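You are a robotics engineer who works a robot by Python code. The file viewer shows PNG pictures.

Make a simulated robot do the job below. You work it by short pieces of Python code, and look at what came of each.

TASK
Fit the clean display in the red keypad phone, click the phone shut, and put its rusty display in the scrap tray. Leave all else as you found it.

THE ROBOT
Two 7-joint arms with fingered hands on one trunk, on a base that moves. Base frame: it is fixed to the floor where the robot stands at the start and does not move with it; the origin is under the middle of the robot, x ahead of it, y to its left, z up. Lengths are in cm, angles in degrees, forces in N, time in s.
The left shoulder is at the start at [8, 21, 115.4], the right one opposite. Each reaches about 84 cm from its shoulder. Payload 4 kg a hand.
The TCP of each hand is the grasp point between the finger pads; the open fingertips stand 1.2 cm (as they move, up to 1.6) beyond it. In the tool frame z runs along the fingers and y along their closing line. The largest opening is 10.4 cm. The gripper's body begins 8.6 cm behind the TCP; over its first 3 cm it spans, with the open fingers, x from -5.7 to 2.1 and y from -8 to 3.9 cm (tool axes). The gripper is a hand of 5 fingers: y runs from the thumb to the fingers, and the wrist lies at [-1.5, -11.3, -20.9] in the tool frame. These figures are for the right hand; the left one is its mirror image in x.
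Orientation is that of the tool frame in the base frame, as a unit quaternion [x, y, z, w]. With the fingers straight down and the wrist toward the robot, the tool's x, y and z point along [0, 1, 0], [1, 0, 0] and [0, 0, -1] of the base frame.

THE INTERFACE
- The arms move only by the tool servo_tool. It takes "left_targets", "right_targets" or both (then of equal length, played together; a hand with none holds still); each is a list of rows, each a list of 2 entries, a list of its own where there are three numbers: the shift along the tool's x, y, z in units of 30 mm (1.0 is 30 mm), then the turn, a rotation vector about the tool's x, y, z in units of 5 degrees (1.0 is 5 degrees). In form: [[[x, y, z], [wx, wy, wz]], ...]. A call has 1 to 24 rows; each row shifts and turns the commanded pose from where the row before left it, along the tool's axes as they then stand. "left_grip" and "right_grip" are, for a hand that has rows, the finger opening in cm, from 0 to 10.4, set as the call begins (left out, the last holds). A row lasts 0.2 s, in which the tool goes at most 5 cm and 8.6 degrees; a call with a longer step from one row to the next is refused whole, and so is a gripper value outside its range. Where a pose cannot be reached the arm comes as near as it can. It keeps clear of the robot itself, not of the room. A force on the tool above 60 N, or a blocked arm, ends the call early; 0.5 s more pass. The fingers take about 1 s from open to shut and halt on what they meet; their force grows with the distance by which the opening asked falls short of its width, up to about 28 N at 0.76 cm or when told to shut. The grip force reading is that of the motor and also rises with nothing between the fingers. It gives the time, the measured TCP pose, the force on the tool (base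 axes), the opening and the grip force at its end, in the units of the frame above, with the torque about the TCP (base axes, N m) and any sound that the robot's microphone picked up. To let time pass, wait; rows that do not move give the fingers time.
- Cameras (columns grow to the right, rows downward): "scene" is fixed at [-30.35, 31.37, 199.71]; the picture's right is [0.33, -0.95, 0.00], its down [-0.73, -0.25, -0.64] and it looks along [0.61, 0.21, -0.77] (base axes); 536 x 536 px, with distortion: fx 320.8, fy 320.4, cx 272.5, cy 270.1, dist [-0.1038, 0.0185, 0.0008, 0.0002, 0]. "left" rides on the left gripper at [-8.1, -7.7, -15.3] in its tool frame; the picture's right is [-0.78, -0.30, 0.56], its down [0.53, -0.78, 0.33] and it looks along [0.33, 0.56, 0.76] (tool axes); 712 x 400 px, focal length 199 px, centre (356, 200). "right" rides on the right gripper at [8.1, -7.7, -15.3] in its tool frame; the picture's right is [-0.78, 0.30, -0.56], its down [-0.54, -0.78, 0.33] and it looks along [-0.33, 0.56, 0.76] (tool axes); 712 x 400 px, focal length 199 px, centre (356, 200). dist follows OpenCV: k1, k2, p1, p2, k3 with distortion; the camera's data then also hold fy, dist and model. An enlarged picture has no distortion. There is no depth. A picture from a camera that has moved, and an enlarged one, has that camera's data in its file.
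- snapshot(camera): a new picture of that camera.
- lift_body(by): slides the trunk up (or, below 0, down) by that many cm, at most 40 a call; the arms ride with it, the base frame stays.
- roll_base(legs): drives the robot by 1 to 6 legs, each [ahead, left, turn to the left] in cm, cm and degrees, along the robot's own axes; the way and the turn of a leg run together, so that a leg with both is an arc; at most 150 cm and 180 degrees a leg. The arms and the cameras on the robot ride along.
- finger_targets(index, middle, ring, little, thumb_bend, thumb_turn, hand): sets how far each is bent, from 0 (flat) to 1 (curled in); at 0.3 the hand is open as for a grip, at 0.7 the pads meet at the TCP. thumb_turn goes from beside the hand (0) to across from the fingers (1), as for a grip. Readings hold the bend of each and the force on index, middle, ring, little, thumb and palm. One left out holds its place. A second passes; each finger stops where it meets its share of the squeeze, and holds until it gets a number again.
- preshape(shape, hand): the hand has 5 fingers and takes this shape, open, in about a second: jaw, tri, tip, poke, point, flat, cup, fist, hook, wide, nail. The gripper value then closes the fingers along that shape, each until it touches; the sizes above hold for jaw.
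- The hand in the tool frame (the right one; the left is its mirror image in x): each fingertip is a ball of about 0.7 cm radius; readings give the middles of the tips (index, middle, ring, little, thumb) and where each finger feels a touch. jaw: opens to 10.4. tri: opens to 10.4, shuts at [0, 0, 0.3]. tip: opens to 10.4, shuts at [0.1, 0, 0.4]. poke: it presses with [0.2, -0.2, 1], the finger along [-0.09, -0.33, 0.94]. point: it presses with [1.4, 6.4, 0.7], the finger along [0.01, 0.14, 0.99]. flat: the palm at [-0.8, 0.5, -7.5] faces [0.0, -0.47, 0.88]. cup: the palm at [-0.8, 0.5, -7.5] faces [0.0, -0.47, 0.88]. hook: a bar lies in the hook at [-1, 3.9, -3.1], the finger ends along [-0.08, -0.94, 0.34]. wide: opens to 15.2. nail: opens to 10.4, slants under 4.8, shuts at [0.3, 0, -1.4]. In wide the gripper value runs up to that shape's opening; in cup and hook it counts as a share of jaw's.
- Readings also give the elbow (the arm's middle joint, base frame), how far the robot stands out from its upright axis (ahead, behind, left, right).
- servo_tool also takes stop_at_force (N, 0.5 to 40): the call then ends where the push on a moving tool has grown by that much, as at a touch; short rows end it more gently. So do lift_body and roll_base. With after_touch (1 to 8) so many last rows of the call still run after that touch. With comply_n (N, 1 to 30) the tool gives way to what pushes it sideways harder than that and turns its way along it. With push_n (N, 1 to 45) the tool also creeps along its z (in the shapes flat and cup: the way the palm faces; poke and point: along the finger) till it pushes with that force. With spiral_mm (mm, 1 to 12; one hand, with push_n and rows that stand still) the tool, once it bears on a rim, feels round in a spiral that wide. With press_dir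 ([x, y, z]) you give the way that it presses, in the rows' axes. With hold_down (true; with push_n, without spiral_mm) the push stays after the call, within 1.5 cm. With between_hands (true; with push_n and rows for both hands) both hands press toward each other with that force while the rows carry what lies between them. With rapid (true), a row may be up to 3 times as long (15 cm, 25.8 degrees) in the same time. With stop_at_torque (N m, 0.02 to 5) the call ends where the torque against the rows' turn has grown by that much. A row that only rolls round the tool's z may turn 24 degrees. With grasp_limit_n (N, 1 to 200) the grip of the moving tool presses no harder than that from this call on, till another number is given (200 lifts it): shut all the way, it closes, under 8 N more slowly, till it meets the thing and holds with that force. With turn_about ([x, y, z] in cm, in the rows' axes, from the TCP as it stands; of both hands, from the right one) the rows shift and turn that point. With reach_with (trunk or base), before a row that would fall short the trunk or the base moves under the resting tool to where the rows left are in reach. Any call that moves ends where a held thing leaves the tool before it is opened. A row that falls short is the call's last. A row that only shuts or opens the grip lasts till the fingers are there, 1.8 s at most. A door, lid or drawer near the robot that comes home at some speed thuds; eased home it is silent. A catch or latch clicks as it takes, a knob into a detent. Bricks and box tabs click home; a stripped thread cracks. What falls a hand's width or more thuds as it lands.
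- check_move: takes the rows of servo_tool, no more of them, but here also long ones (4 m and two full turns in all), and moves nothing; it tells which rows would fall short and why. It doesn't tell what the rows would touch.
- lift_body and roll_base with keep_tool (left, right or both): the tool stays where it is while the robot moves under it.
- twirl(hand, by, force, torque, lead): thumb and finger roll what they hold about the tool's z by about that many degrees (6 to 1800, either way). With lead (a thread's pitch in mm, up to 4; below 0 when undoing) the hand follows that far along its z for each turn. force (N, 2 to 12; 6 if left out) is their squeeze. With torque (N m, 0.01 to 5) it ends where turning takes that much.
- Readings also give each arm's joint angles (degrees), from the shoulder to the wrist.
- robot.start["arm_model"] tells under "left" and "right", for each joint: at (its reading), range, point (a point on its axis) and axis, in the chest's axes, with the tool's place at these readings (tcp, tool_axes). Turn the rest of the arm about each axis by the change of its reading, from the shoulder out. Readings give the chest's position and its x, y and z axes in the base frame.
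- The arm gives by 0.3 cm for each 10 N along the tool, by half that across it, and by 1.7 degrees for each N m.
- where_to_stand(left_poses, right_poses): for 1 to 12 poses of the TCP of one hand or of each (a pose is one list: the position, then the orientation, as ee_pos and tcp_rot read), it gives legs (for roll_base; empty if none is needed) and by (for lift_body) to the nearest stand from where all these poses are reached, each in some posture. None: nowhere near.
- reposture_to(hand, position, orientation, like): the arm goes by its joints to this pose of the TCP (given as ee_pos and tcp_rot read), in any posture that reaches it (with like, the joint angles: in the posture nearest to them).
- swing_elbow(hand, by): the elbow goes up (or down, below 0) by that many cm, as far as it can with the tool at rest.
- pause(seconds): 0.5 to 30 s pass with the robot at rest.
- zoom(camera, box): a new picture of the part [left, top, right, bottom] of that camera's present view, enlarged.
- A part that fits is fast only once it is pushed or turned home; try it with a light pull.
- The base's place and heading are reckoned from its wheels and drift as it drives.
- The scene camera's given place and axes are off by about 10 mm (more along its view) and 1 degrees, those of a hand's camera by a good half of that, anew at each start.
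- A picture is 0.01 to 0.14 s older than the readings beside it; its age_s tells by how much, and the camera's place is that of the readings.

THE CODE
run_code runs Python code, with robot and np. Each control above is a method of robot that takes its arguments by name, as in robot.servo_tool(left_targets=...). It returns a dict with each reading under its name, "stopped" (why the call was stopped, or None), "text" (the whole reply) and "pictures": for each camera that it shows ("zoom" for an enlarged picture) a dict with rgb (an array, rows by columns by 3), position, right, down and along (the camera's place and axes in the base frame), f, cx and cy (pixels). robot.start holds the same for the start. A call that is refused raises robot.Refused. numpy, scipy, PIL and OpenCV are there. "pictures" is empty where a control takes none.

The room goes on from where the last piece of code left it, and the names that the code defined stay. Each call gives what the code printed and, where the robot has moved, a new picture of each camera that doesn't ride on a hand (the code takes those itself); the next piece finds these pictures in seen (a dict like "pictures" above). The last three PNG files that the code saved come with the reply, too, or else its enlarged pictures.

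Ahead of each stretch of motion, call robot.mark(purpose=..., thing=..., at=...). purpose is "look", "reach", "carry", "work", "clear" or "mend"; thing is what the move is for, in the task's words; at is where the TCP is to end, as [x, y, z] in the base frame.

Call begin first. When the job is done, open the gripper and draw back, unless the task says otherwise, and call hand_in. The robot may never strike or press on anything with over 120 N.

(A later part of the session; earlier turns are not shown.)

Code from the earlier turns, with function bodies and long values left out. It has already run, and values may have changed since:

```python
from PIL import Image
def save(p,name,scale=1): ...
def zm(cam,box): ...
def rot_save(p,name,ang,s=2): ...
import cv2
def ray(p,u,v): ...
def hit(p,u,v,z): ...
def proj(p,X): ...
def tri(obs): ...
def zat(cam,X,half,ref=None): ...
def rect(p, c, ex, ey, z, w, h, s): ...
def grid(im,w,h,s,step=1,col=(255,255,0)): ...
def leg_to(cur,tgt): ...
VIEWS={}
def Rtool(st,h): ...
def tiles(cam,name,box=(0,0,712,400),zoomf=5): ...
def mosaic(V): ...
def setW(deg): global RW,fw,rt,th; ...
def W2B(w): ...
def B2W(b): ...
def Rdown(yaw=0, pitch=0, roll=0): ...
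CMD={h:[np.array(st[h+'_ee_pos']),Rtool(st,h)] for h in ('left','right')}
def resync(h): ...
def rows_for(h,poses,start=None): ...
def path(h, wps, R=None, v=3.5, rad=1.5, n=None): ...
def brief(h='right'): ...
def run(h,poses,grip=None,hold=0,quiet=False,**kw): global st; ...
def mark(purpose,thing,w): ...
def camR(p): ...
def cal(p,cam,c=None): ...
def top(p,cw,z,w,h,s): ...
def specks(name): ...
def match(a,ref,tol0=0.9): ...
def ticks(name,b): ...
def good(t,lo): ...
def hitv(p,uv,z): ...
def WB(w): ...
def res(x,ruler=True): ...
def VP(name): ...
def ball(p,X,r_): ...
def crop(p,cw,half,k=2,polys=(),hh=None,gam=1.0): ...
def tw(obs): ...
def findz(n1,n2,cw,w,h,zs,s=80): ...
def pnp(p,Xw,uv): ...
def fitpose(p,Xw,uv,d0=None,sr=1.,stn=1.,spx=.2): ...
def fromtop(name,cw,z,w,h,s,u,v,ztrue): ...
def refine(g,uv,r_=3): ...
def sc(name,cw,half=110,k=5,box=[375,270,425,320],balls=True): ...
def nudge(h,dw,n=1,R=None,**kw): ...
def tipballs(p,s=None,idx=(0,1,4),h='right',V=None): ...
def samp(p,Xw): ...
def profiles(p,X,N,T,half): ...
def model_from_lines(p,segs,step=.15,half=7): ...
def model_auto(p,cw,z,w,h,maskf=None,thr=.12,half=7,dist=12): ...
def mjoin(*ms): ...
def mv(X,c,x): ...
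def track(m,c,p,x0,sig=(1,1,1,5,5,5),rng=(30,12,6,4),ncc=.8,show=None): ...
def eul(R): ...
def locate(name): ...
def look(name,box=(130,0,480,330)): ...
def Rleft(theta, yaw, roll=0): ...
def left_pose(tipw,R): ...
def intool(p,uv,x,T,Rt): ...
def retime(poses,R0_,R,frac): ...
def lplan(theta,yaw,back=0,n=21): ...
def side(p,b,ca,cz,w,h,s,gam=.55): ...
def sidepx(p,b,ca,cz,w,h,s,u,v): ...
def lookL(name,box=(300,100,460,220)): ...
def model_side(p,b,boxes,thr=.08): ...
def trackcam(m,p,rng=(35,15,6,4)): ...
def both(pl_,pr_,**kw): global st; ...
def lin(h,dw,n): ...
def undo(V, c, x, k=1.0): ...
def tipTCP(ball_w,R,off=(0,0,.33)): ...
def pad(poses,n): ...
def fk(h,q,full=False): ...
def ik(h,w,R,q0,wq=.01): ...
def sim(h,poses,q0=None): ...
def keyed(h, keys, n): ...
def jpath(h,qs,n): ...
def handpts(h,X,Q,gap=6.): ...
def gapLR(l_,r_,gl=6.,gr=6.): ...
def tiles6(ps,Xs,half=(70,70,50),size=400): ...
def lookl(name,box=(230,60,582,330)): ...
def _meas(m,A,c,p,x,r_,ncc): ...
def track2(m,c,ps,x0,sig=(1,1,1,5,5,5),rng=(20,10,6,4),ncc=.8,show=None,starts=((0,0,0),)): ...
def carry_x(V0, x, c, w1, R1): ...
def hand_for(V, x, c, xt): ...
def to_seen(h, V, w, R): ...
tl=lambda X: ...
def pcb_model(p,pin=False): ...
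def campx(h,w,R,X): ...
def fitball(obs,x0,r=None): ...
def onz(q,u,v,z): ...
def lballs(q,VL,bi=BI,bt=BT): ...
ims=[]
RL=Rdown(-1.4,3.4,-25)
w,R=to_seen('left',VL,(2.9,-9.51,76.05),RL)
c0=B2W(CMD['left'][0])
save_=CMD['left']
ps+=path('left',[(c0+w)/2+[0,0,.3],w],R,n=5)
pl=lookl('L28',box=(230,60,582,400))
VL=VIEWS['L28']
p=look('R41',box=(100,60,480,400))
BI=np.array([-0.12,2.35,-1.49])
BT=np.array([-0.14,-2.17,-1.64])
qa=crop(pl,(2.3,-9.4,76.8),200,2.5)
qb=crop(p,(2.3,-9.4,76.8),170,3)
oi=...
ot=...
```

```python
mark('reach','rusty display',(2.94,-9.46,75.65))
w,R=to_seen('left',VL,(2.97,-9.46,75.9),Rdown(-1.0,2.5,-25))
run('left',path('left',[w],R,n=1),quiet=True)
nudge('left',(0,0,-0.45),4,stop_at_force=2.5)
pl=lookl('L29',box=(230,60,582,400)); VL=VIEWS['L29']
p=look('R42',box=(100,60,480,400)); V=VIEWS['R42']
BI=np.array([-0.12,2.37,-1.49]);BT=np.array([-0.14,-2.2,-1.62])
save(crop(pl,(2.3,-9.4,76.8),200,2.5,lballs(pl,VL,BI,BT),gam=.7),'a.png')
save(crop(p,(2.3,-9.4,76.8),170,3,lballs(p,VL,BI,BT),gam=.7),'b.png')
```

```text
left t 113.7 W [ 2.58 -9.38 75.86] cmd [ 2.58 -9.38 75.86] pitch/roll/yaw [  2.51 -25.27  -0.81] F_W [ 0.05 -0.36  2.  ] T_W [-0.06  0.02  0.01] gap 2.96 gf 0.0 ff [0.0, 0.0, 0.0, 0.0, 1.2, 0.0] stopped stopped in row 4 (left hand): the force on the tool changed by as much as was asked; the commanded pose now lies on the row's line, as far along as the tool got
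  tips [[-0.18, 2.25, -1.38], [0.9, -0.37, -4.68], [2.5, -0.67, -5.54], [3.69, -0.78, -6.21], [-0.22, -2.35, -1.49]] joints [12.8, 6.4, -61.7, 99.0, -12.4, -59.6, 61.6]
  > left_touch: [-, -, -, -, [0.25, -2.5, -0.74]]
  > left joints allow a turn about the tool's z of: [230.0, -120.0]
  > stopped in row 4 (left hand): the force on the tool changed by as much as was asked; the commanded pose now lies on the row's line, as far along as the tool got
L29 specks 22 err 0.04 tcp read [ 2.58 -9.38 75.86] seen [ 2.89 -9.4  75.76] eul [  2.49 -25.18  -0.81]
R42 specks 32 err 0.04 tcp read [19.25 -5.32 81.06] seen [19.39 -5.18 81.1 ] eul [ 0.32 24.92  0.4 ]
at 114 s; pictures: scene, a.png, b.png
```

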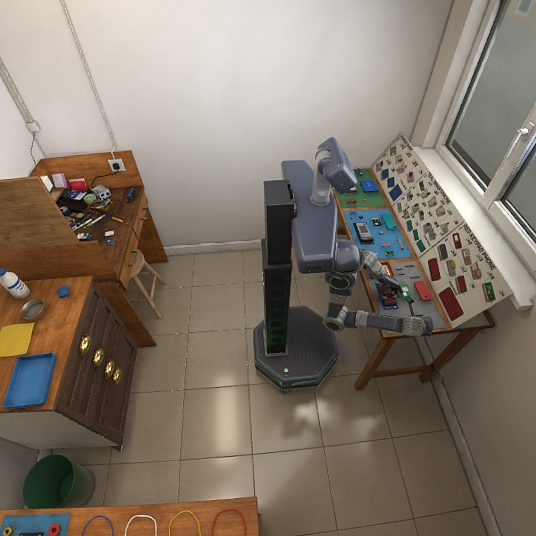

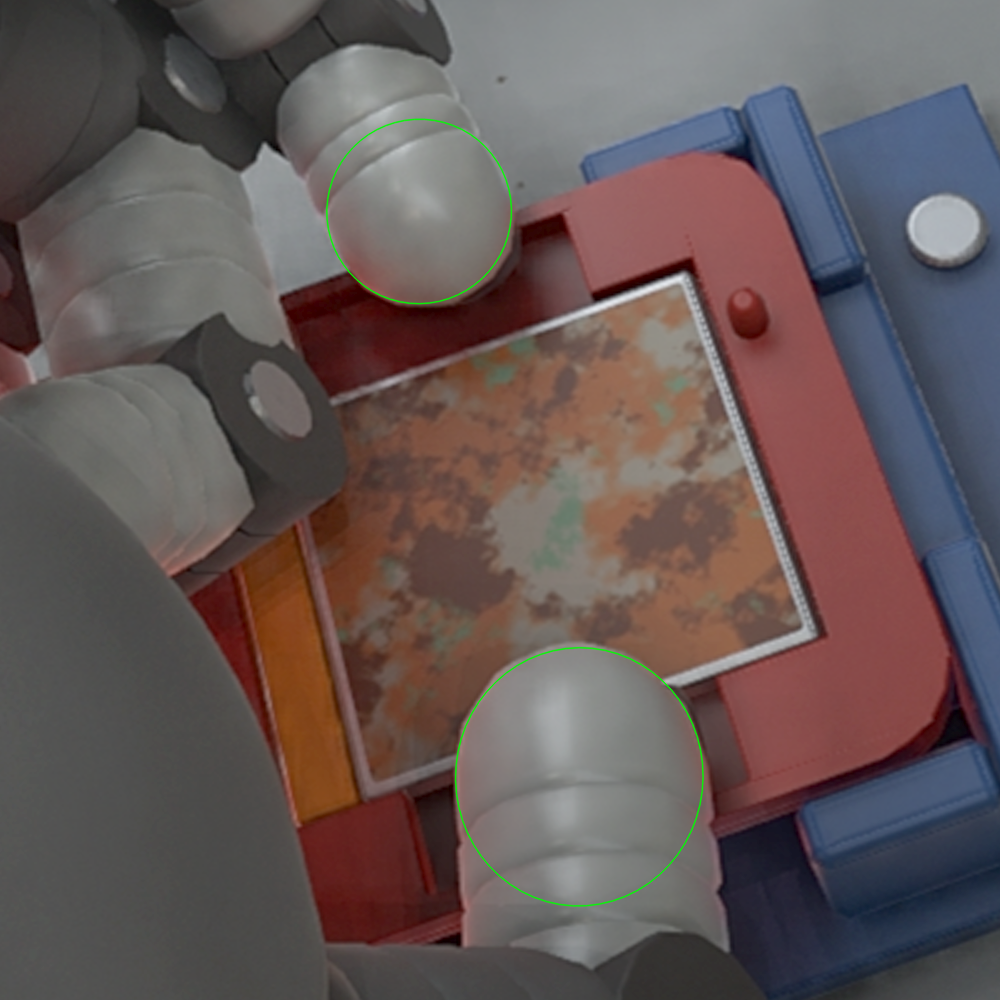

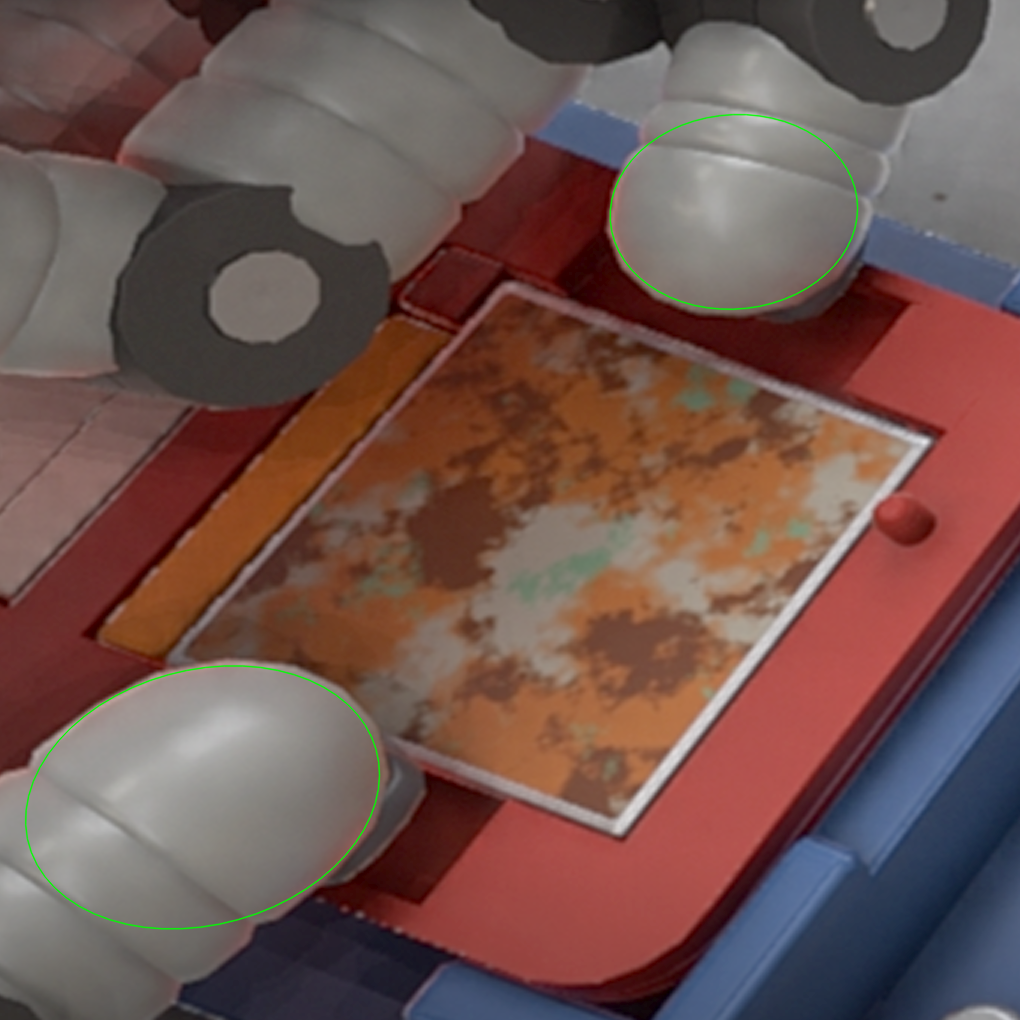

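```python
mark('work','rusty display',(2.9,-9.42,75.6))
pd_=[float(x) for x in CMD['left'][1].T@np.array([0,0,-1.])]
run('left',[],hold=3,push_n=5,press_dir=pd_)
run('left',[],hold=3,grip=0,push_n=5,press_dir=pd_,grasp_limit_n=7)
pl=lookl('L30',box=(230,60,582,400)); VL=VIEWS['L30']
p=look('R43',box=(100,60,480,400)); V=VIEWS['R43']
save(crop(pl,(2.3,-9.4,76.8),200,2.5,lballs(pl,VL,BI,BT),gam=.7),'a.png')
save(crop(p,(2.3,-9.4,76.8),170,3,lballs(p,VL,BI,BT),gam=.7),'b.png')
```

```text
left t 114.5 W [ 2.64 -9.29 75.73] cmd [ 2.64 -9.29 75.73] pitch/roll/yaw [  2.51 -25.27  -0.81] F_W [-0.4   0.08  4.  ] T_W [-0.09  0.01  0.02] gap 2.96 gf 0.0 ff [0.0, 0.0, 0.0, 0.0, 4.0, 0.1] stopped None
  tips [[-0.18, 2.25, -1.38], [0.9, -0.37, -4.68], [2.5, -0.67, -5.54], [3.69, -0.78, -6.21], [-0.2, -2.21, -1.61]] joints [12.8, 6.3, -61.6, 98.8, -12.4, -59.2, 61.5]
  > left_mean force: [-0.55, 0.12, 2.21]
  > left_touch: [-, -, -, -, [0.01, -1.74, -0.86]]
  > left joints allow a turn about the tool's z of: [230.0, -120.0]
left t 116.3 W [ 2.64 -9.26 75.71] cmd [ 2.64 -9.26 75.71] pitch/roll/yaw [  2.68 -25.18  -0.96] F_W [ 0.06 -1.03  5.2 ] T_W [-0.03  0.03 -0.02] gap 0.0 gf 0.0 ff [0.0, 0.0, 0.0, 0.0, 5.7, 0.0] stopped None
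  tips [[-0.5, 0.37, -1.32], [0.9, -0.37, -4.68], [2.5, -0.67, -5.54], [3.69, -0.78, -6.21], [-0.25, -0.82, -1.63]] joints [12.8, 6.4, -61.6, 98.6, -12.4, -59.1, 61.6]
  > left_mean force: [-0.64, 1.39, 5.09]
  > left_touch: [-, -, -, -, [0.01, -0.82, -1.05]]
  > left joints allow a turn about the tool's z of: [230.0, -120.0]
L30 specks 22 err 0.05 tcp read [ 2.64 -9.26 75.71] seen [ 2.92 -9.35 75.62] eul [  2.59 -25.26  -0.86]
R43 specks 32 err 0.05 tcp read [19.24 -5.33 81.08] seen [19.38 -5.19 81.12] eul [ 0.33 24.92  0.4 ]
at 116 s; pictures: scene, a.png, b.png
```

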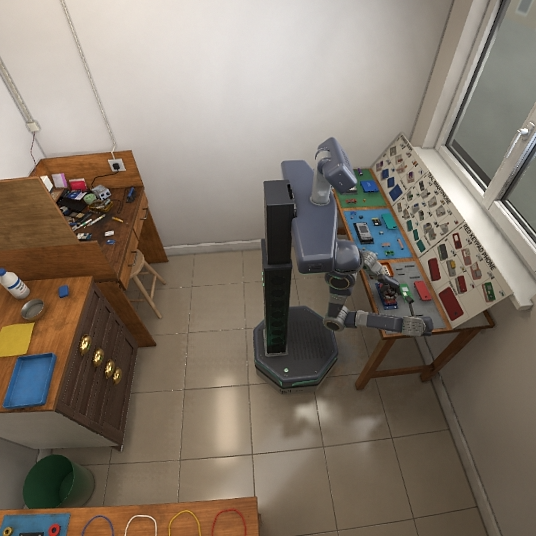

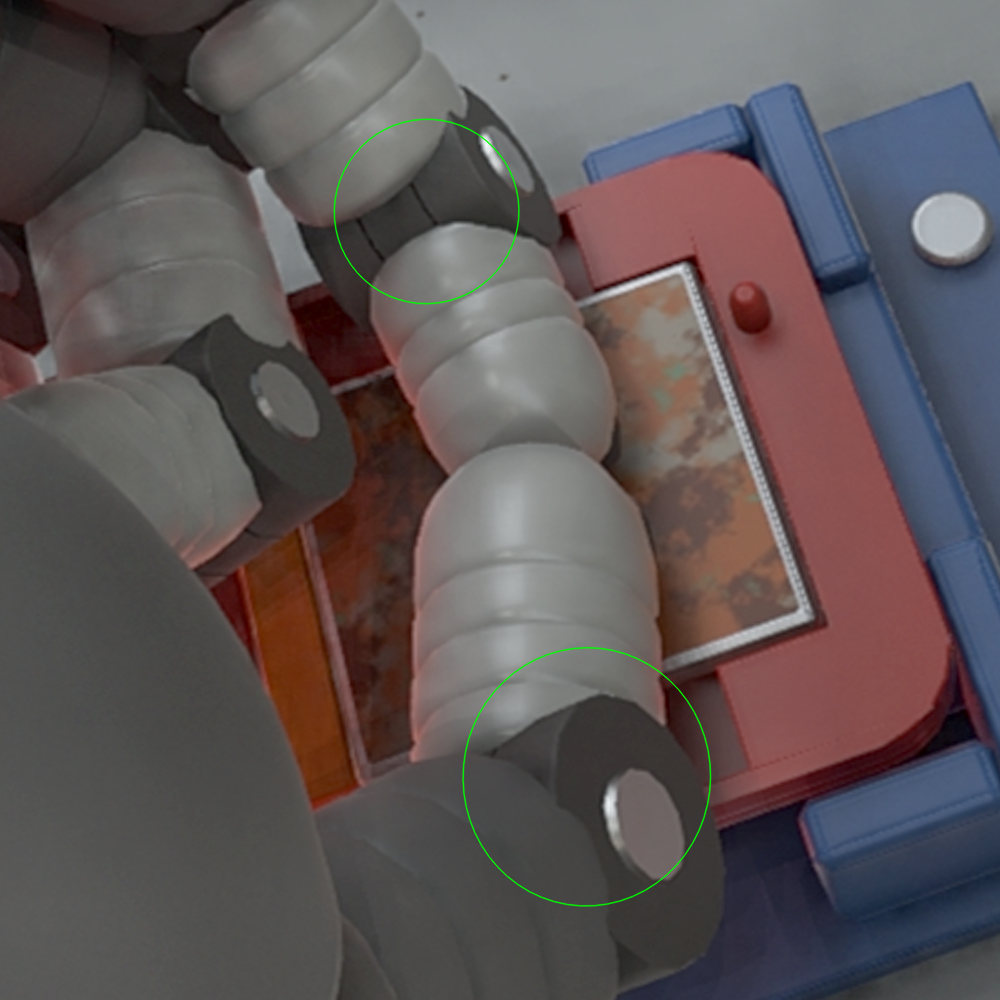

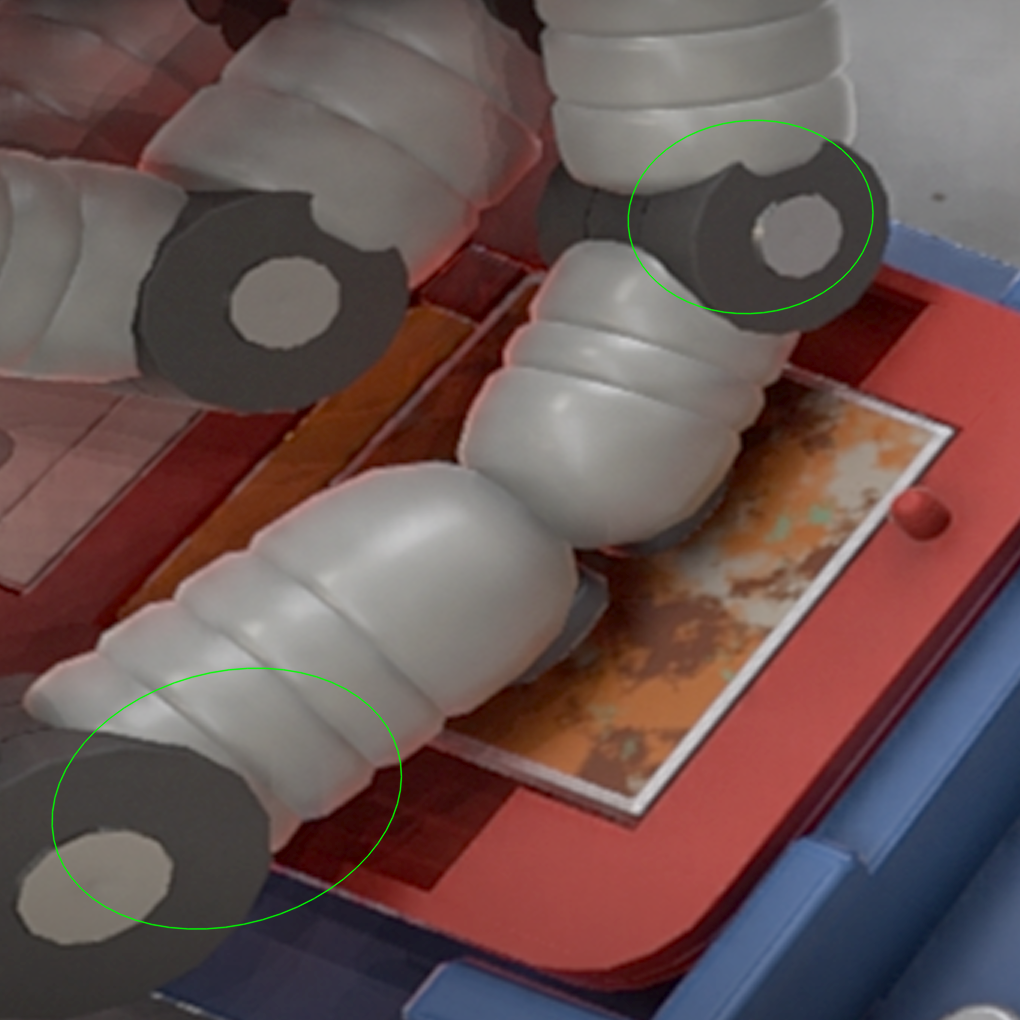

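```python
qa=crop(pl,(2.3,-9.4,76.8),200,2.5); qb=crop(p,(2.3,-9.4,76.8),170,3)
print('thumb knuckle',tw([(qa,648,822),(qb,97,886)]))
print('index knuckle',tw([(qa,508,160),(qb,800,235)]))
ot=[(qa,[(535,443),(490,450),(447,480),(585,453),(625,487)]),(qb,[(430,462),(485,475),(535,508),(570,548),(577,590),(555,640)])]
oi=[(qa,[(615,405),(608,445),(440,462),(420,425)]),(qb,[(461,450),(600,547),(650,538),(700,505),(730,465)])]
print(fitball(ot,(2.3,-10.2,77.1),.81)); print(fitball(ot,(2.3,-10.2,77.1),None)); print(fitball(oi,(2.4,-8.9,77.1),.7))
for A_,B_ in (((690,262),(955,429)),((815,618),(638,814))): print(tw([(qa,*A_),(qb,*B_)]))
print(findz('L30','R43',(3.7,-9.4),0.7,2.4,np.arange(76.1,76.7,.02)))
save(crop(p,(2.8,-9.7,76.6),70,7,gam=.6),'a.png')
```

```text
thumb knuckle (array([  2.74, -12.35,  77.91]), array([0., 0.]))
index knuckle (array([ 3.12, -7.18, 77.6 ]), array([0., 0.]))
(array([  2.44, -10.12,  77.18,   0.7 ]), array([-0.  ,  0.01,  0.01,  0.  , -0.01,  0.03, -0.01, -0.04, -0.  ,  0.02,  0.02,  0.  ]))
(array([  2.41, -10.19,  77.18,   0.87]), array([ 0.  ,  0.01, -0.01,  0.01, -0.02,  0.01, -0.01, -0.03,  0.01,  0.02, -0.  ,  0.01]))
(array([ 2.62, -8.84, 77.  ,  0.7 ]), array([-0.  , -0.  , -0.02,  0.02,  0.03, -0.01,  0.01,  0.01,  0.03,  0.  ]))
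(array([ 4.15, -7.74, 76.29]), array([0.01, 0.01]))
(array([  4.13, -10.81,  76.28]), array([0.01, 0.01]))
(np.float64(76.31999999999995), np.float64(0.9810202834032538))
at 116 s; pictures: a.png
```

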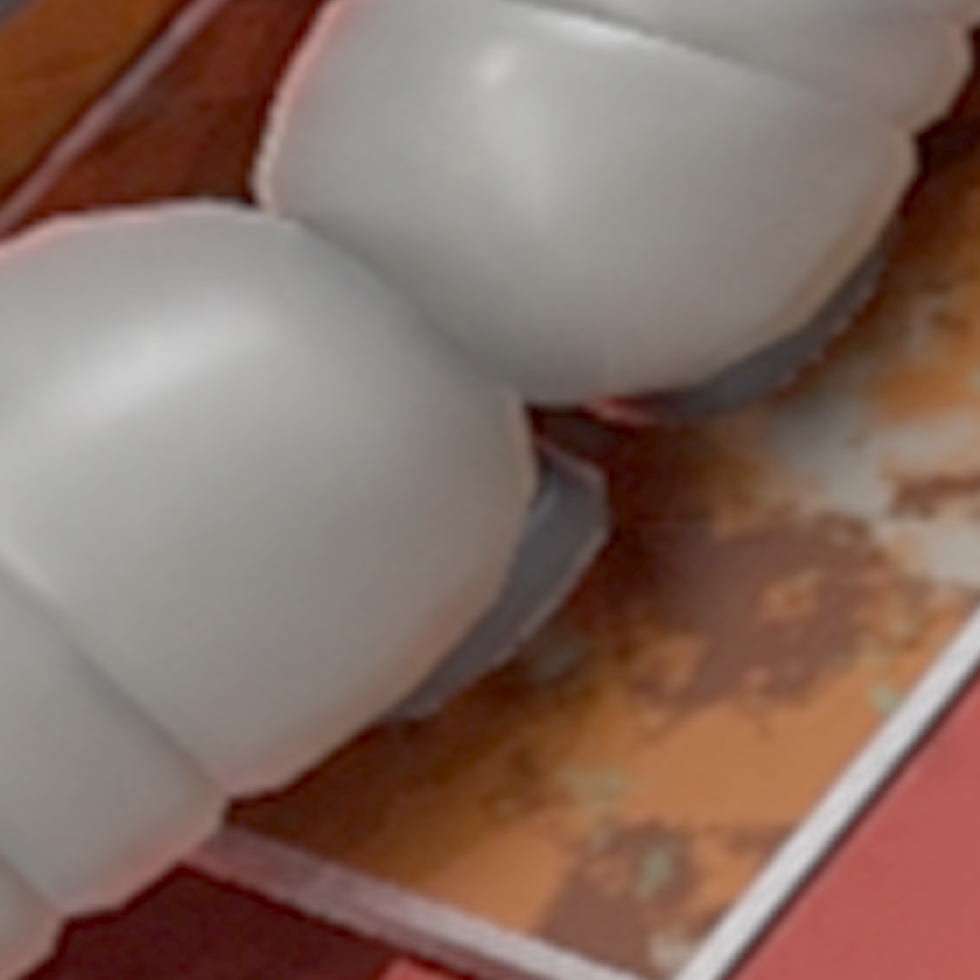

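```python
mark('mend','rusty display',(2.1,-9.35,78.6))
c0=B2W(CMD['left'][0])
ps=[(W2B(c0+[0,0,0.6]),CMD['left'][1])]
save_=CMD['left']; CMD['left']=list(ps[0]); ps+=path('left',[(2.0,-9.25,78.8)],Rdown(),n=4); CMD['left']=save_
run('left',ps)
st=robot.preshape(shape='tip',hand='left')
mark('reach','rusty display',(2.1,-9.35,77.9))
run('left',lin('left',(0,0,-0.7),4),grip=1.9,hold=2,grasp_limit_n=200)
pl=lookl('L31',box=(230,60,582,400)); VL=VIEWS['L31']
p=look('R44',box=(100,60,480,400)); V=VIEWS['R44']
save(crop(pl,(2.3,-9.4,77.2),200,2.5,tipballs(pl,V=VL,idx=(0,4),h='left'),gam=.7),'a.png')
save(crop(p,(2.3,-9.4,77.2),170,3,tipballs(p,V=VL,idx=(0,4),h='left'),gam=.7),'b.png')
```

```text
left t 117.8 W [ 1.92 -9.24 78.65] cmd [ 2.   -9.25 78.8 ] pitch/roll/yaw [-0.47 -0.01  0.07] F_W [ 0.18 -0.09 -0.3 ] T_W [0.04 0.01 0.01] gap 0.0 gf 6.8 ff [0.0, 0.0, 0.0, 0.1, 0.1, 0.0] stopped None
  tips [[-0.37, 0.38, -1.26], [0.77, -0.31, -5.75], [2.55, -0.52, -6.49], [3.64, -0.75, -6.94], [-0.3, -0.71, -1.58]] joints [-9.4, 30.9, -59.9, 92.5, -7.5, -94.6, 67.4]
  > left joints allow a turn about the tool's z of: [230.0, -40.0]
left t 120.4 W [ 2.08 -9.12 78.02] cmd [ 2.   -9.25 78.1 ] pitch/roll/yaw [-0.39 -0.15 -0.05] F_W [0.49 0.1  0.4 ] T_W [-0.   -0.01 -0.01] gap 1.78 gf 0.0 ff [0.0, 0.1, 0.0, 0.1, 0.1, 0.0] stopped None
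  tips [[-0.08, 1.43, 0.43], [0.87, -0.37, -4.69], [2.5, -0.68, -5.65], [3.77, -0.89, -6.25], [0.03, -1.6, 0.3]] joints [-9.3, 30.2, -60.1, 91.8, -8.0, -93.6, 67.7]
  > left_mean force: [0.0, 0.04, -0.37]
  > left joints allow a turn about the tool's z of: [230.0, -40.0]
L31 specks 26 err 0.04 tcp read [ 2.08 -9.12 78.02] seen [ 2.21 -9.34 77.91] eul [-0.44 -0.11 -0.03]
R44 specks 33 err 0.04 tcp read [19.25 -5.31 81.07] seen [19.4  -5.17 81.1 ] eul [ 0.33 24.93  0.4 ]
at 120 s; pictures: scene, a.png, b.png
```

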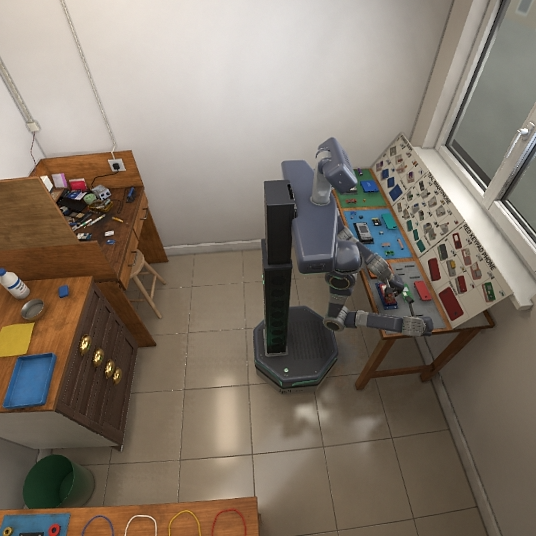

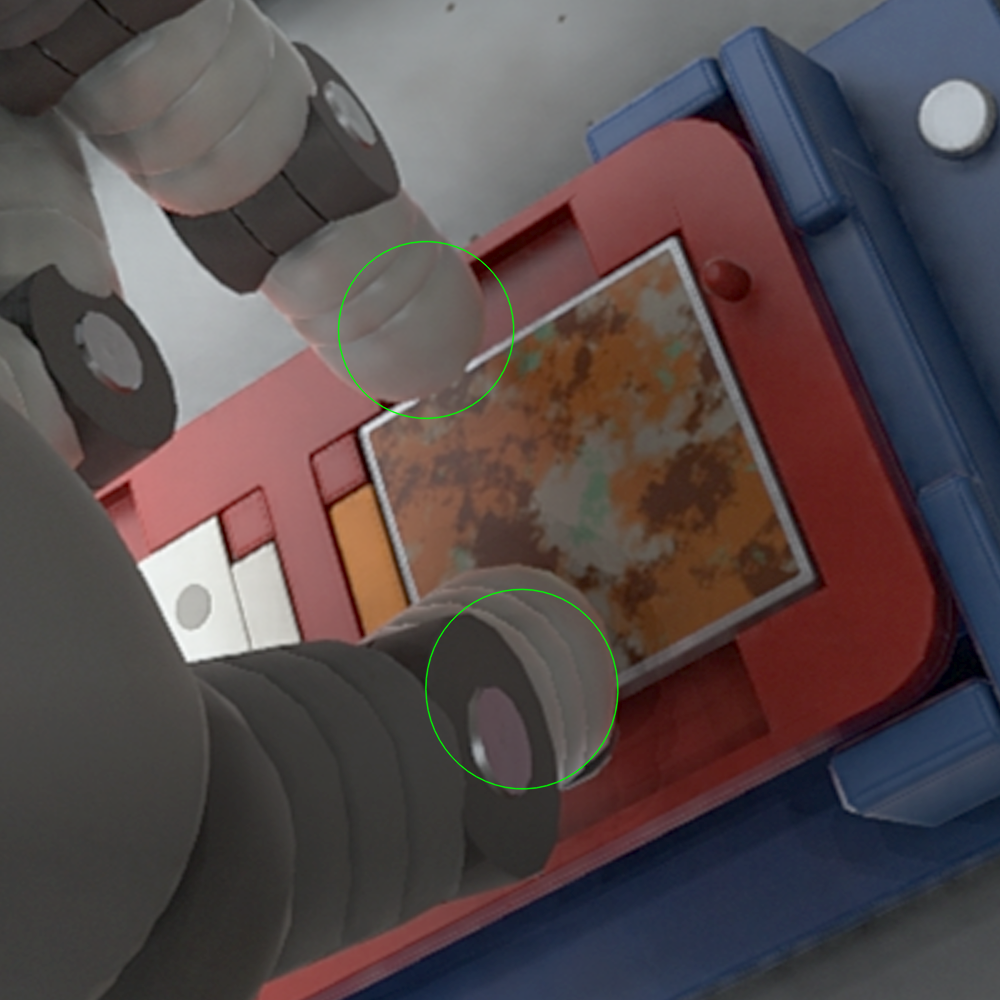

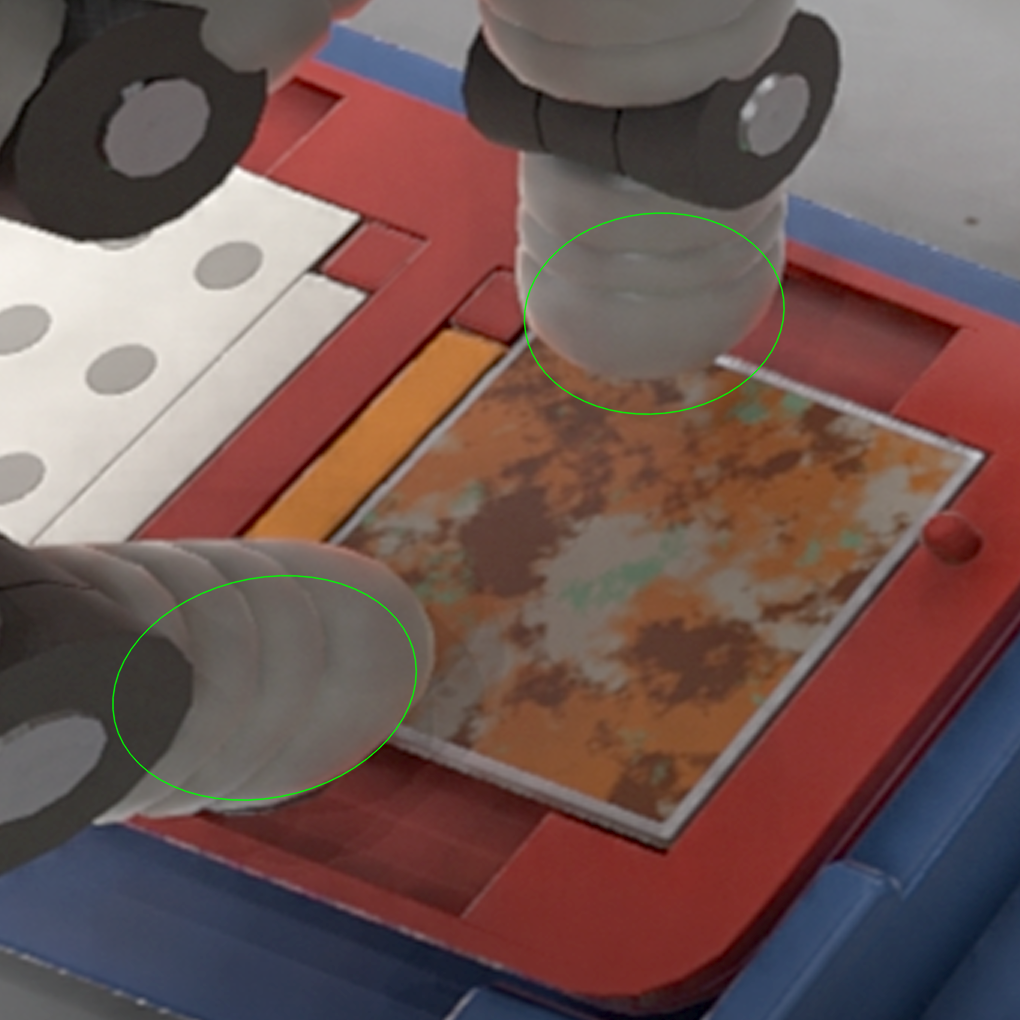

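```python
qa=crop(pl,(2.3,-9.4,77.2),200,2.5); qb=crop(p,(2.3,-9.4,77.2),170,3)
kt=tw([(qa,500,740),(qb,35,765)]); ki=tw([(qa,350,112),(qb,775,113)]); print('thumb knuckle',kt,'index knuckle',ki)
oi=[(qa,[(484,305),(478,345),(455,380),(410,402),(365,395),(335,372)]),(qb,[(525,315),(550,350),(600,375),(650,379),(710,360),(760,325)])]
ot=[(qa,[(510,566),(560,577),(600,615),(618,680)]),(qb,[(340,545),(395,570),(427,615),(432,670),(410,718),(360,765)])]
bi,_=fitball(oi,(2.3,-7.7,77.6),.7); bt,_=fitball(ot,(2.2,-10.9,77.7),.83); print(bi,_,bt)
for b,k in ((bi,ki[0]),(bt,kt[0])): print('slope',np.degrees(np.arctan2(k[2]-b[2],abs(k[1]-b[1]))),'len',np.hypot(k[2]-b[2],k[1]-b[1]),'tool',VL['R'].T@RW@(b[:3]-VL['tcp']))
print([onz(qa,*uv,76.32) for uv in [(677,237),(815,578),(360,430)]],[onz(qb,*uv,76.32) for uv in [(985,455),(665,840)]])
print('rims',[onz(qa,*uv,76.35) for uv in [(570,203),(768,735),(822,585),(678,227)]])
save(crop(pl,(2.6,-11.2,77.2),70,7,gam=.6),'a.png');save(crop(p,(2.5,-11.2,77.2),80,6,gam=.6),'b.png')
```

```text
thumb knuckle (array([  2.99, -11.91,  79.63]), array([0., 0.])) index knuckle (array([ 3.04, -6.76, 78.93]), array([0., 0.]))
[ 2.19 -7.74 77.63  0.7 ] [-0.02  0.01  0.01 -0.01 -0.    0.01 -0.   -0.   -0.    0.    0.  ] [  2.12 -10.87  77.71   0.7 ]
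slope 52.995226978316005 len 1.62761439977735 tool [0.02 1.59 0.26]
slope 61.30582394817257 len 2.179035450791646 tool [ 0.09 -1.53  0.2 ]
[array([ 4.15, -7.78, 76.32]), array([  4.13, -10.82,  76.32]), array([ 0.78, -7.77, 76.32])] [array([ 4.15, -7.76, 76.32]), array([  4.13, -10.82,  76.32])]
rims [array([ 3.38, -7.  , 76.35]), array([  3.33, -11.69,  76.35]), array([  4.17, -10.9 ,  76.35]), array([ 4.2 , -7.73, 76.35])]
at 120 s; pictures: a.png, b.png
```

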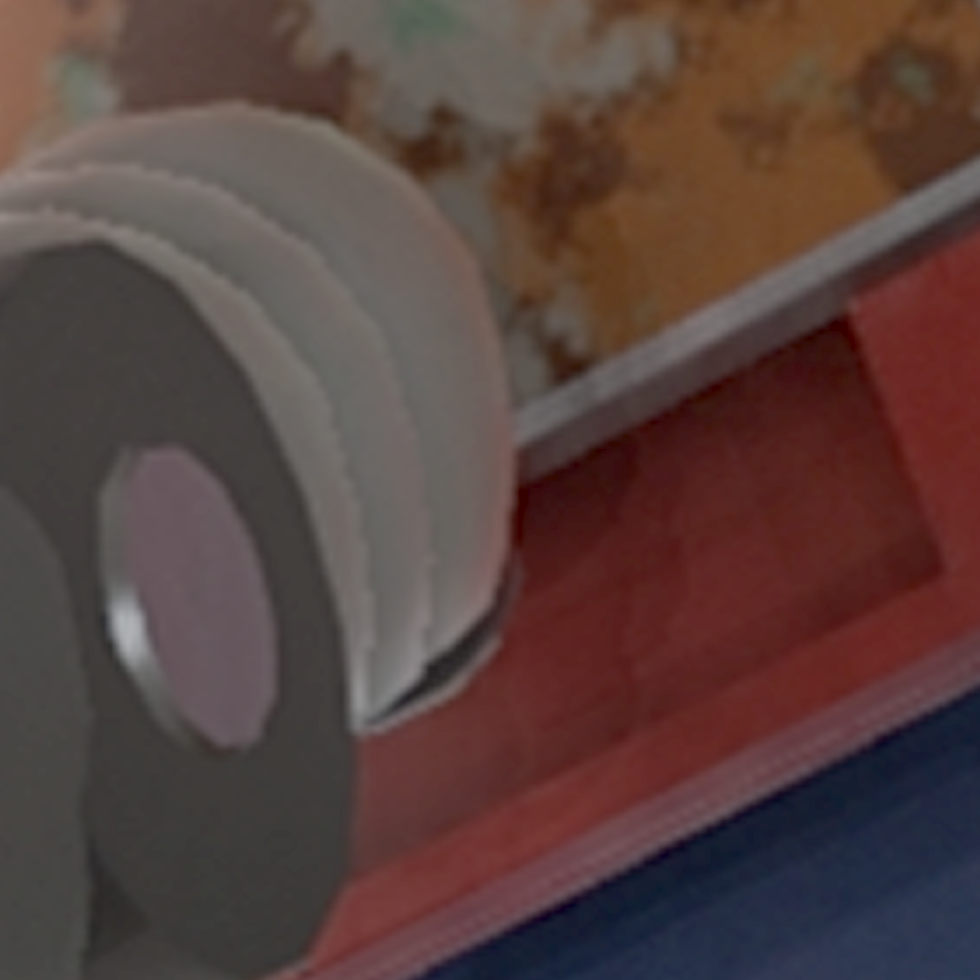

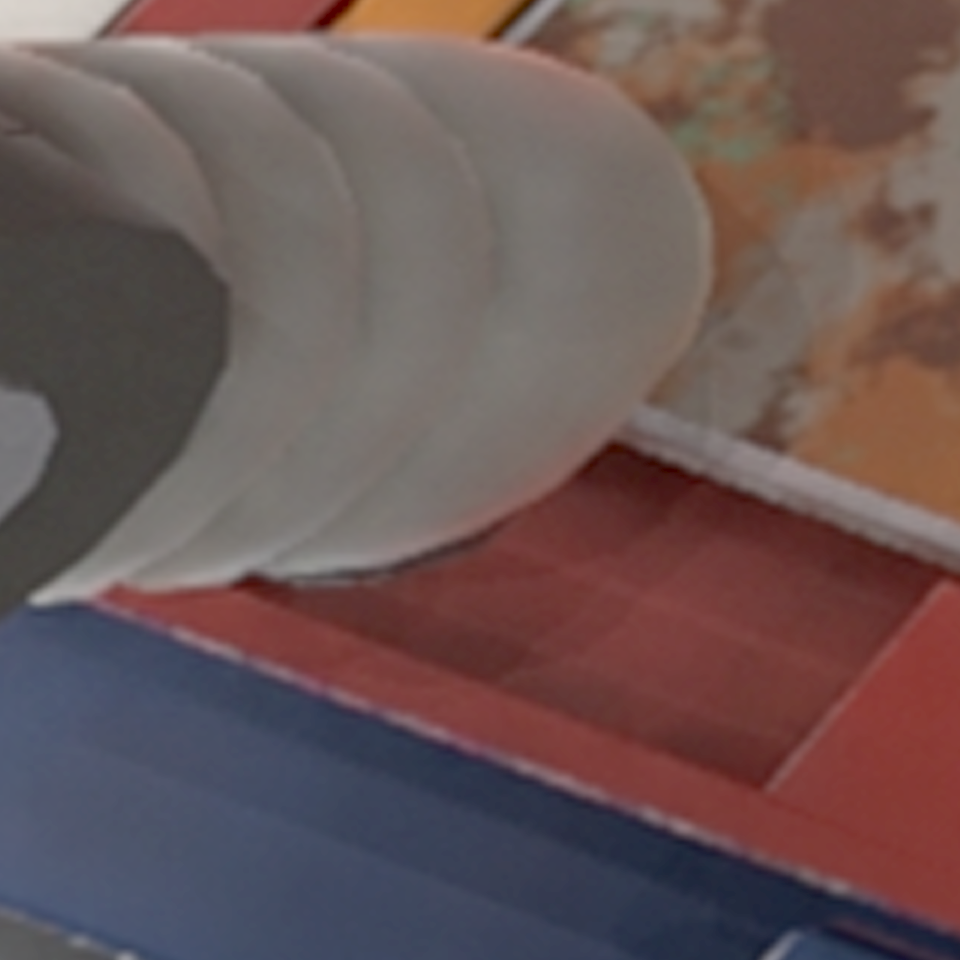

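```python
mark('reach','rusty display',(2.4,-9.3,77.3))
nudge('left',(0.2,0.04,-0.3),1,R=Rdown(0,0.2,0),quiet=True)
nudge('left',(0,0,-0.55),4,stop_at_force=2.5)
pl=lookl('L32',box=(230,60,582,400)); VL=VIEWS['L32']
p=look('R45',box=(100,60,480,400)); V=VIEWS['R45']
BI=np.array([0.02,1.59,0.26]);BT=np.array([0.09,-1.53,0.2])
save(crop(pl,(2.3,-9.4,76.8),200,2.5,lballs(pl,VL,BI,BT),gam=.7),'a.png')
save(crop(p,(2.3,-9.4,76.8),170,3,lballs(p,VL,BI,BT),gam=.7),'b.png')
print([B2W(W2B(VL['tcp'])+VL['R']@b) for b in (BI,BT)])
```

```text
left t 122.3 W [ 2.33 -9.23 77.34] cmd [ 2.33 -9.23 77.34] pitch/roll/yaw [-0.25 -0.06 -0.05] F_W [-0.45  0.22  0.6 ] T_W [ 0.01 -0.    0.01] gap 1.74 gf 0.0 ff [0.4, 0.1, 0.0, 0.0, 0.9, 0.0] stopped stopped in row 4 (left hand): the force on the tool changed by as much as was asked; the commanded pose now lies on the row's line, as far along as the tool got
  tips [[-0.01, 1.62, 0.46], [0.87, -0.37, -4.69], [2.61, -0.71, -5.44], [3.77, -0.89, -6.25], [-0.01, -1.81, 0.28]] joints [-9.7, 29.9, -60.3, 90.7, -8.7, -92.4, 68.3]
  > left_touch: [[0.01, 1.42, 1.04], -, -, -, [0.01, -1.72, 0.98]]
  > left joints allow a turn about the tool's z of: [230.0, -50.0]
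  > stopped in row 4 (left hand): the force on the tool changed by as much as was asked; the commanded pose now lies on the row's line, as far along as the tool got
L32 specks 25 err 0.04 tcp read [ 2.33 -9.23 77.34] seen [ 2.46 -9.29 77.27] eul [-0.16 -0.06 -0.03]
R45 specks 33 err 0.05 tcp read [19.25 -5.31 81.06] seen [19.4  -5.17 81.1 ] eul [ 0.31 24.93  0.4 ]
[array([ 2.44, -7.7 , 77.  ]), array([  2.37, -10.82,  77.07])]
at 122 s; pictures: scene, a.png, b.png
```

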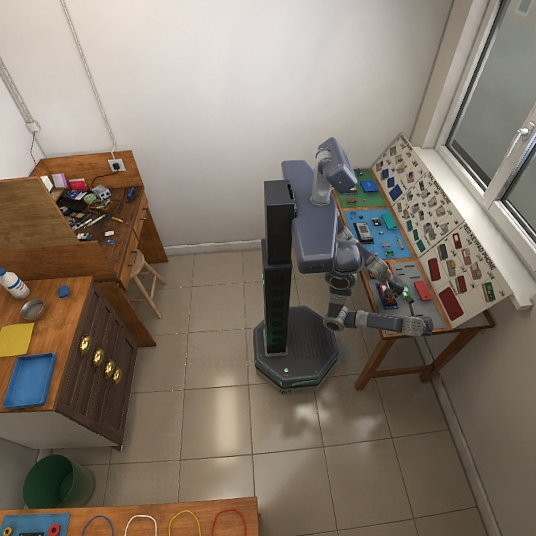

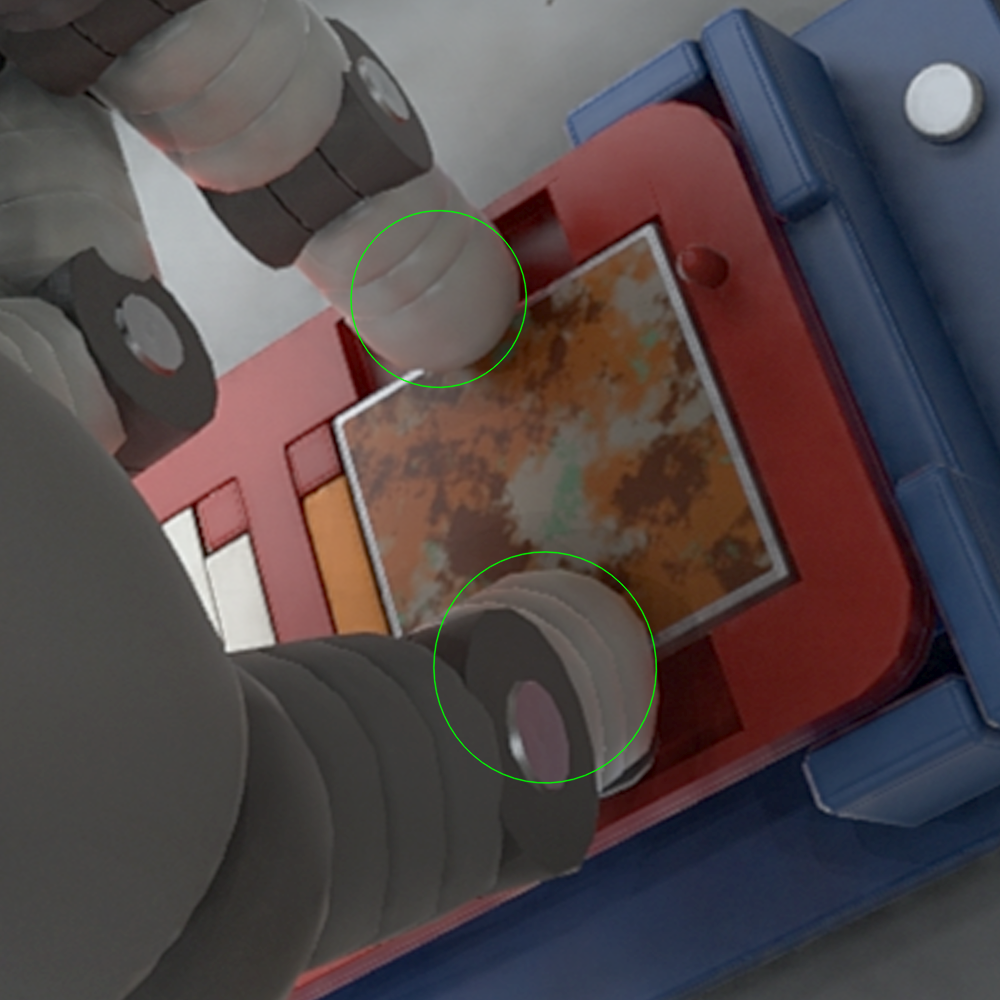

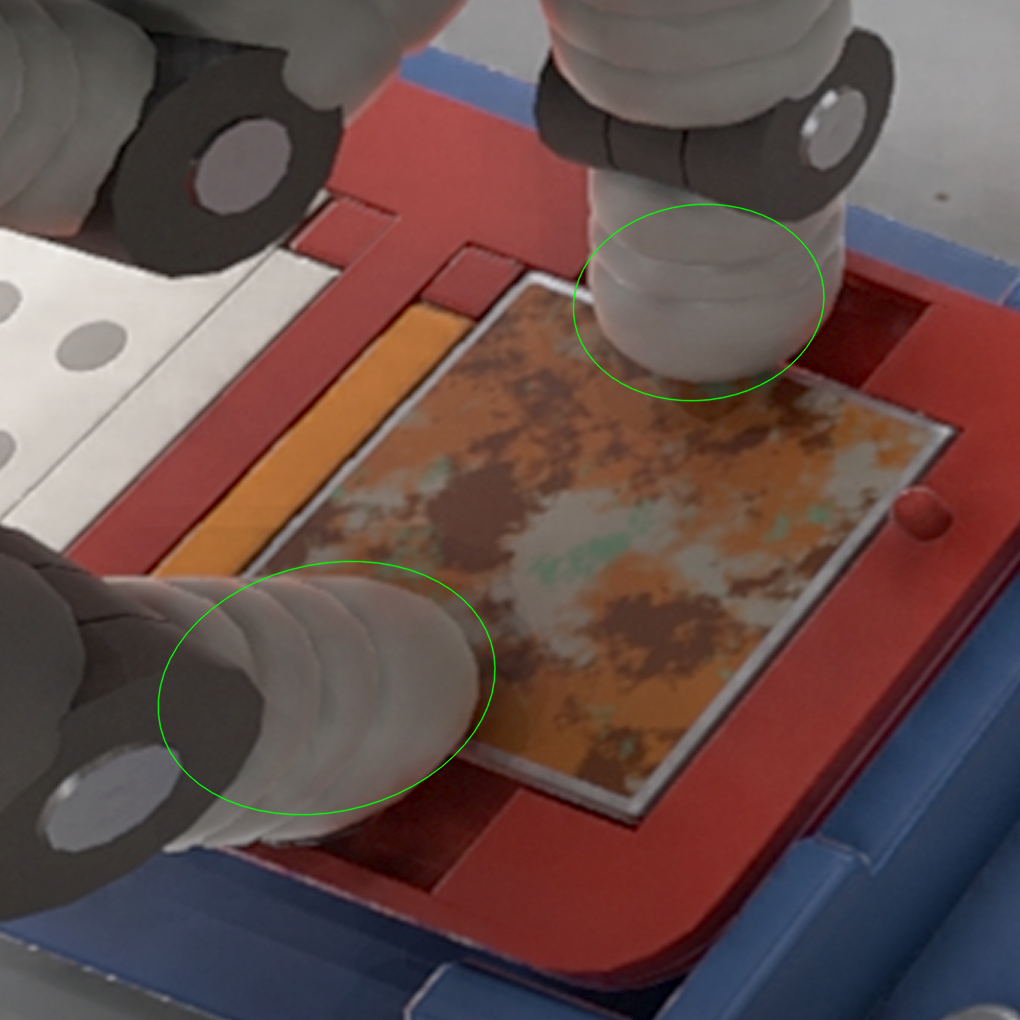

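```python
mark('work','rusty display',(2.45,-9.29,77.2))
run('left',[],hold=2,push_n=4)
run('left',[],hold=4,grip=0,push_n=4,grasp_limit_n=8)
pl=lookl('L33',box=(230,60,582,400)); VL=VIEWS['L33']
p=look('R46',box=(100,60,480,400)); V=VIEWS['R46']
save(crop(pl,(2.3,-9.4,76.8),200,2.5,gam=.7),'a.png')
save(crop(p,(2.3,-9.4,76.8),170,3,gam=.7),'b.png')
```

```text
left t 123.2 W [ 2.27 -9.23 77.25] cmd [ 2.27 -9.23 77.25] pitch/roll/yaw [-0.14 -0.09  0.07] F_W [-0.5   0.57  2.4 ] T_W [0.05 0.03 0.01] gap 2.07 gf 0.1 ff [1.8, 0.1, 0.0, 0.0, 0.6, 0.0] stopped None
  tips [[-0.01, 1.62, 0.46], [0.87, -0.37, -4.69], [2.61, -0.71, -5.44], [3.77, -0.89, -6.25], [0.04, -1.81, 0.14]] joints [-9.8, 29.9, -60.3, 90.5, -8.7, -92.3, 68.4]
  > left_mean force: [0.18, 0.14, 2.11]
  > left_touch: [[-0.17, 1.55, 1.1], -, -, -, [0.03, -1.72, 0.94]]
  > left joints allow a turn about the tool's z of: [230.0, -50.0]
left t 124.7 W [ 2.33 -9.15 77.4 ] cmd [ 2.33 -9.15 77.4 ] pitch/roll/yaw [-0.03 -0.11 -0.16] F_W [0.44 0.45 3.8 ] T_W [ 0.07  0.03 -0.01] gap 0.93 gf 8.4 ff [10.8, 0.0, 0.0, 0.0, 8.0, 0.1] stopped None
  tips [[-0.16, 1.23, 0.47], [0.8, -0.27, -5.31], [2.6, -0.68, -6.19], [3.54, -0.76, -6.7], [0.03, -1.63, 0.33]] joints [-9.8, 29.9, -60.2, 90.6, -8.8, -92.3, 68.4]
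  > left_mean force: [0.38, 0.03, 4.54]
  > left_touch: [[0.36, 1.37, 1.09], -, -, -, [0.61, -1.74, 1.09]]
  > left joints allow a turn about the tool's z of: [230.0, -50.0]
L33 specks 25 err 0.04 tcp read [ 2.33 -9.15 77.4 ] seen [ 2.51 -9.25 77.3 ] eul [ 0.02 -0.14 -0.03]
R46 specks 33 err 0.04 tcp read [19.25 -5.32 81.08] seen [19.39 -5.18 81.12] eul [ 0.34 24.91  0.41]
at 125 s; pictures: scene, a.png, b.png
```

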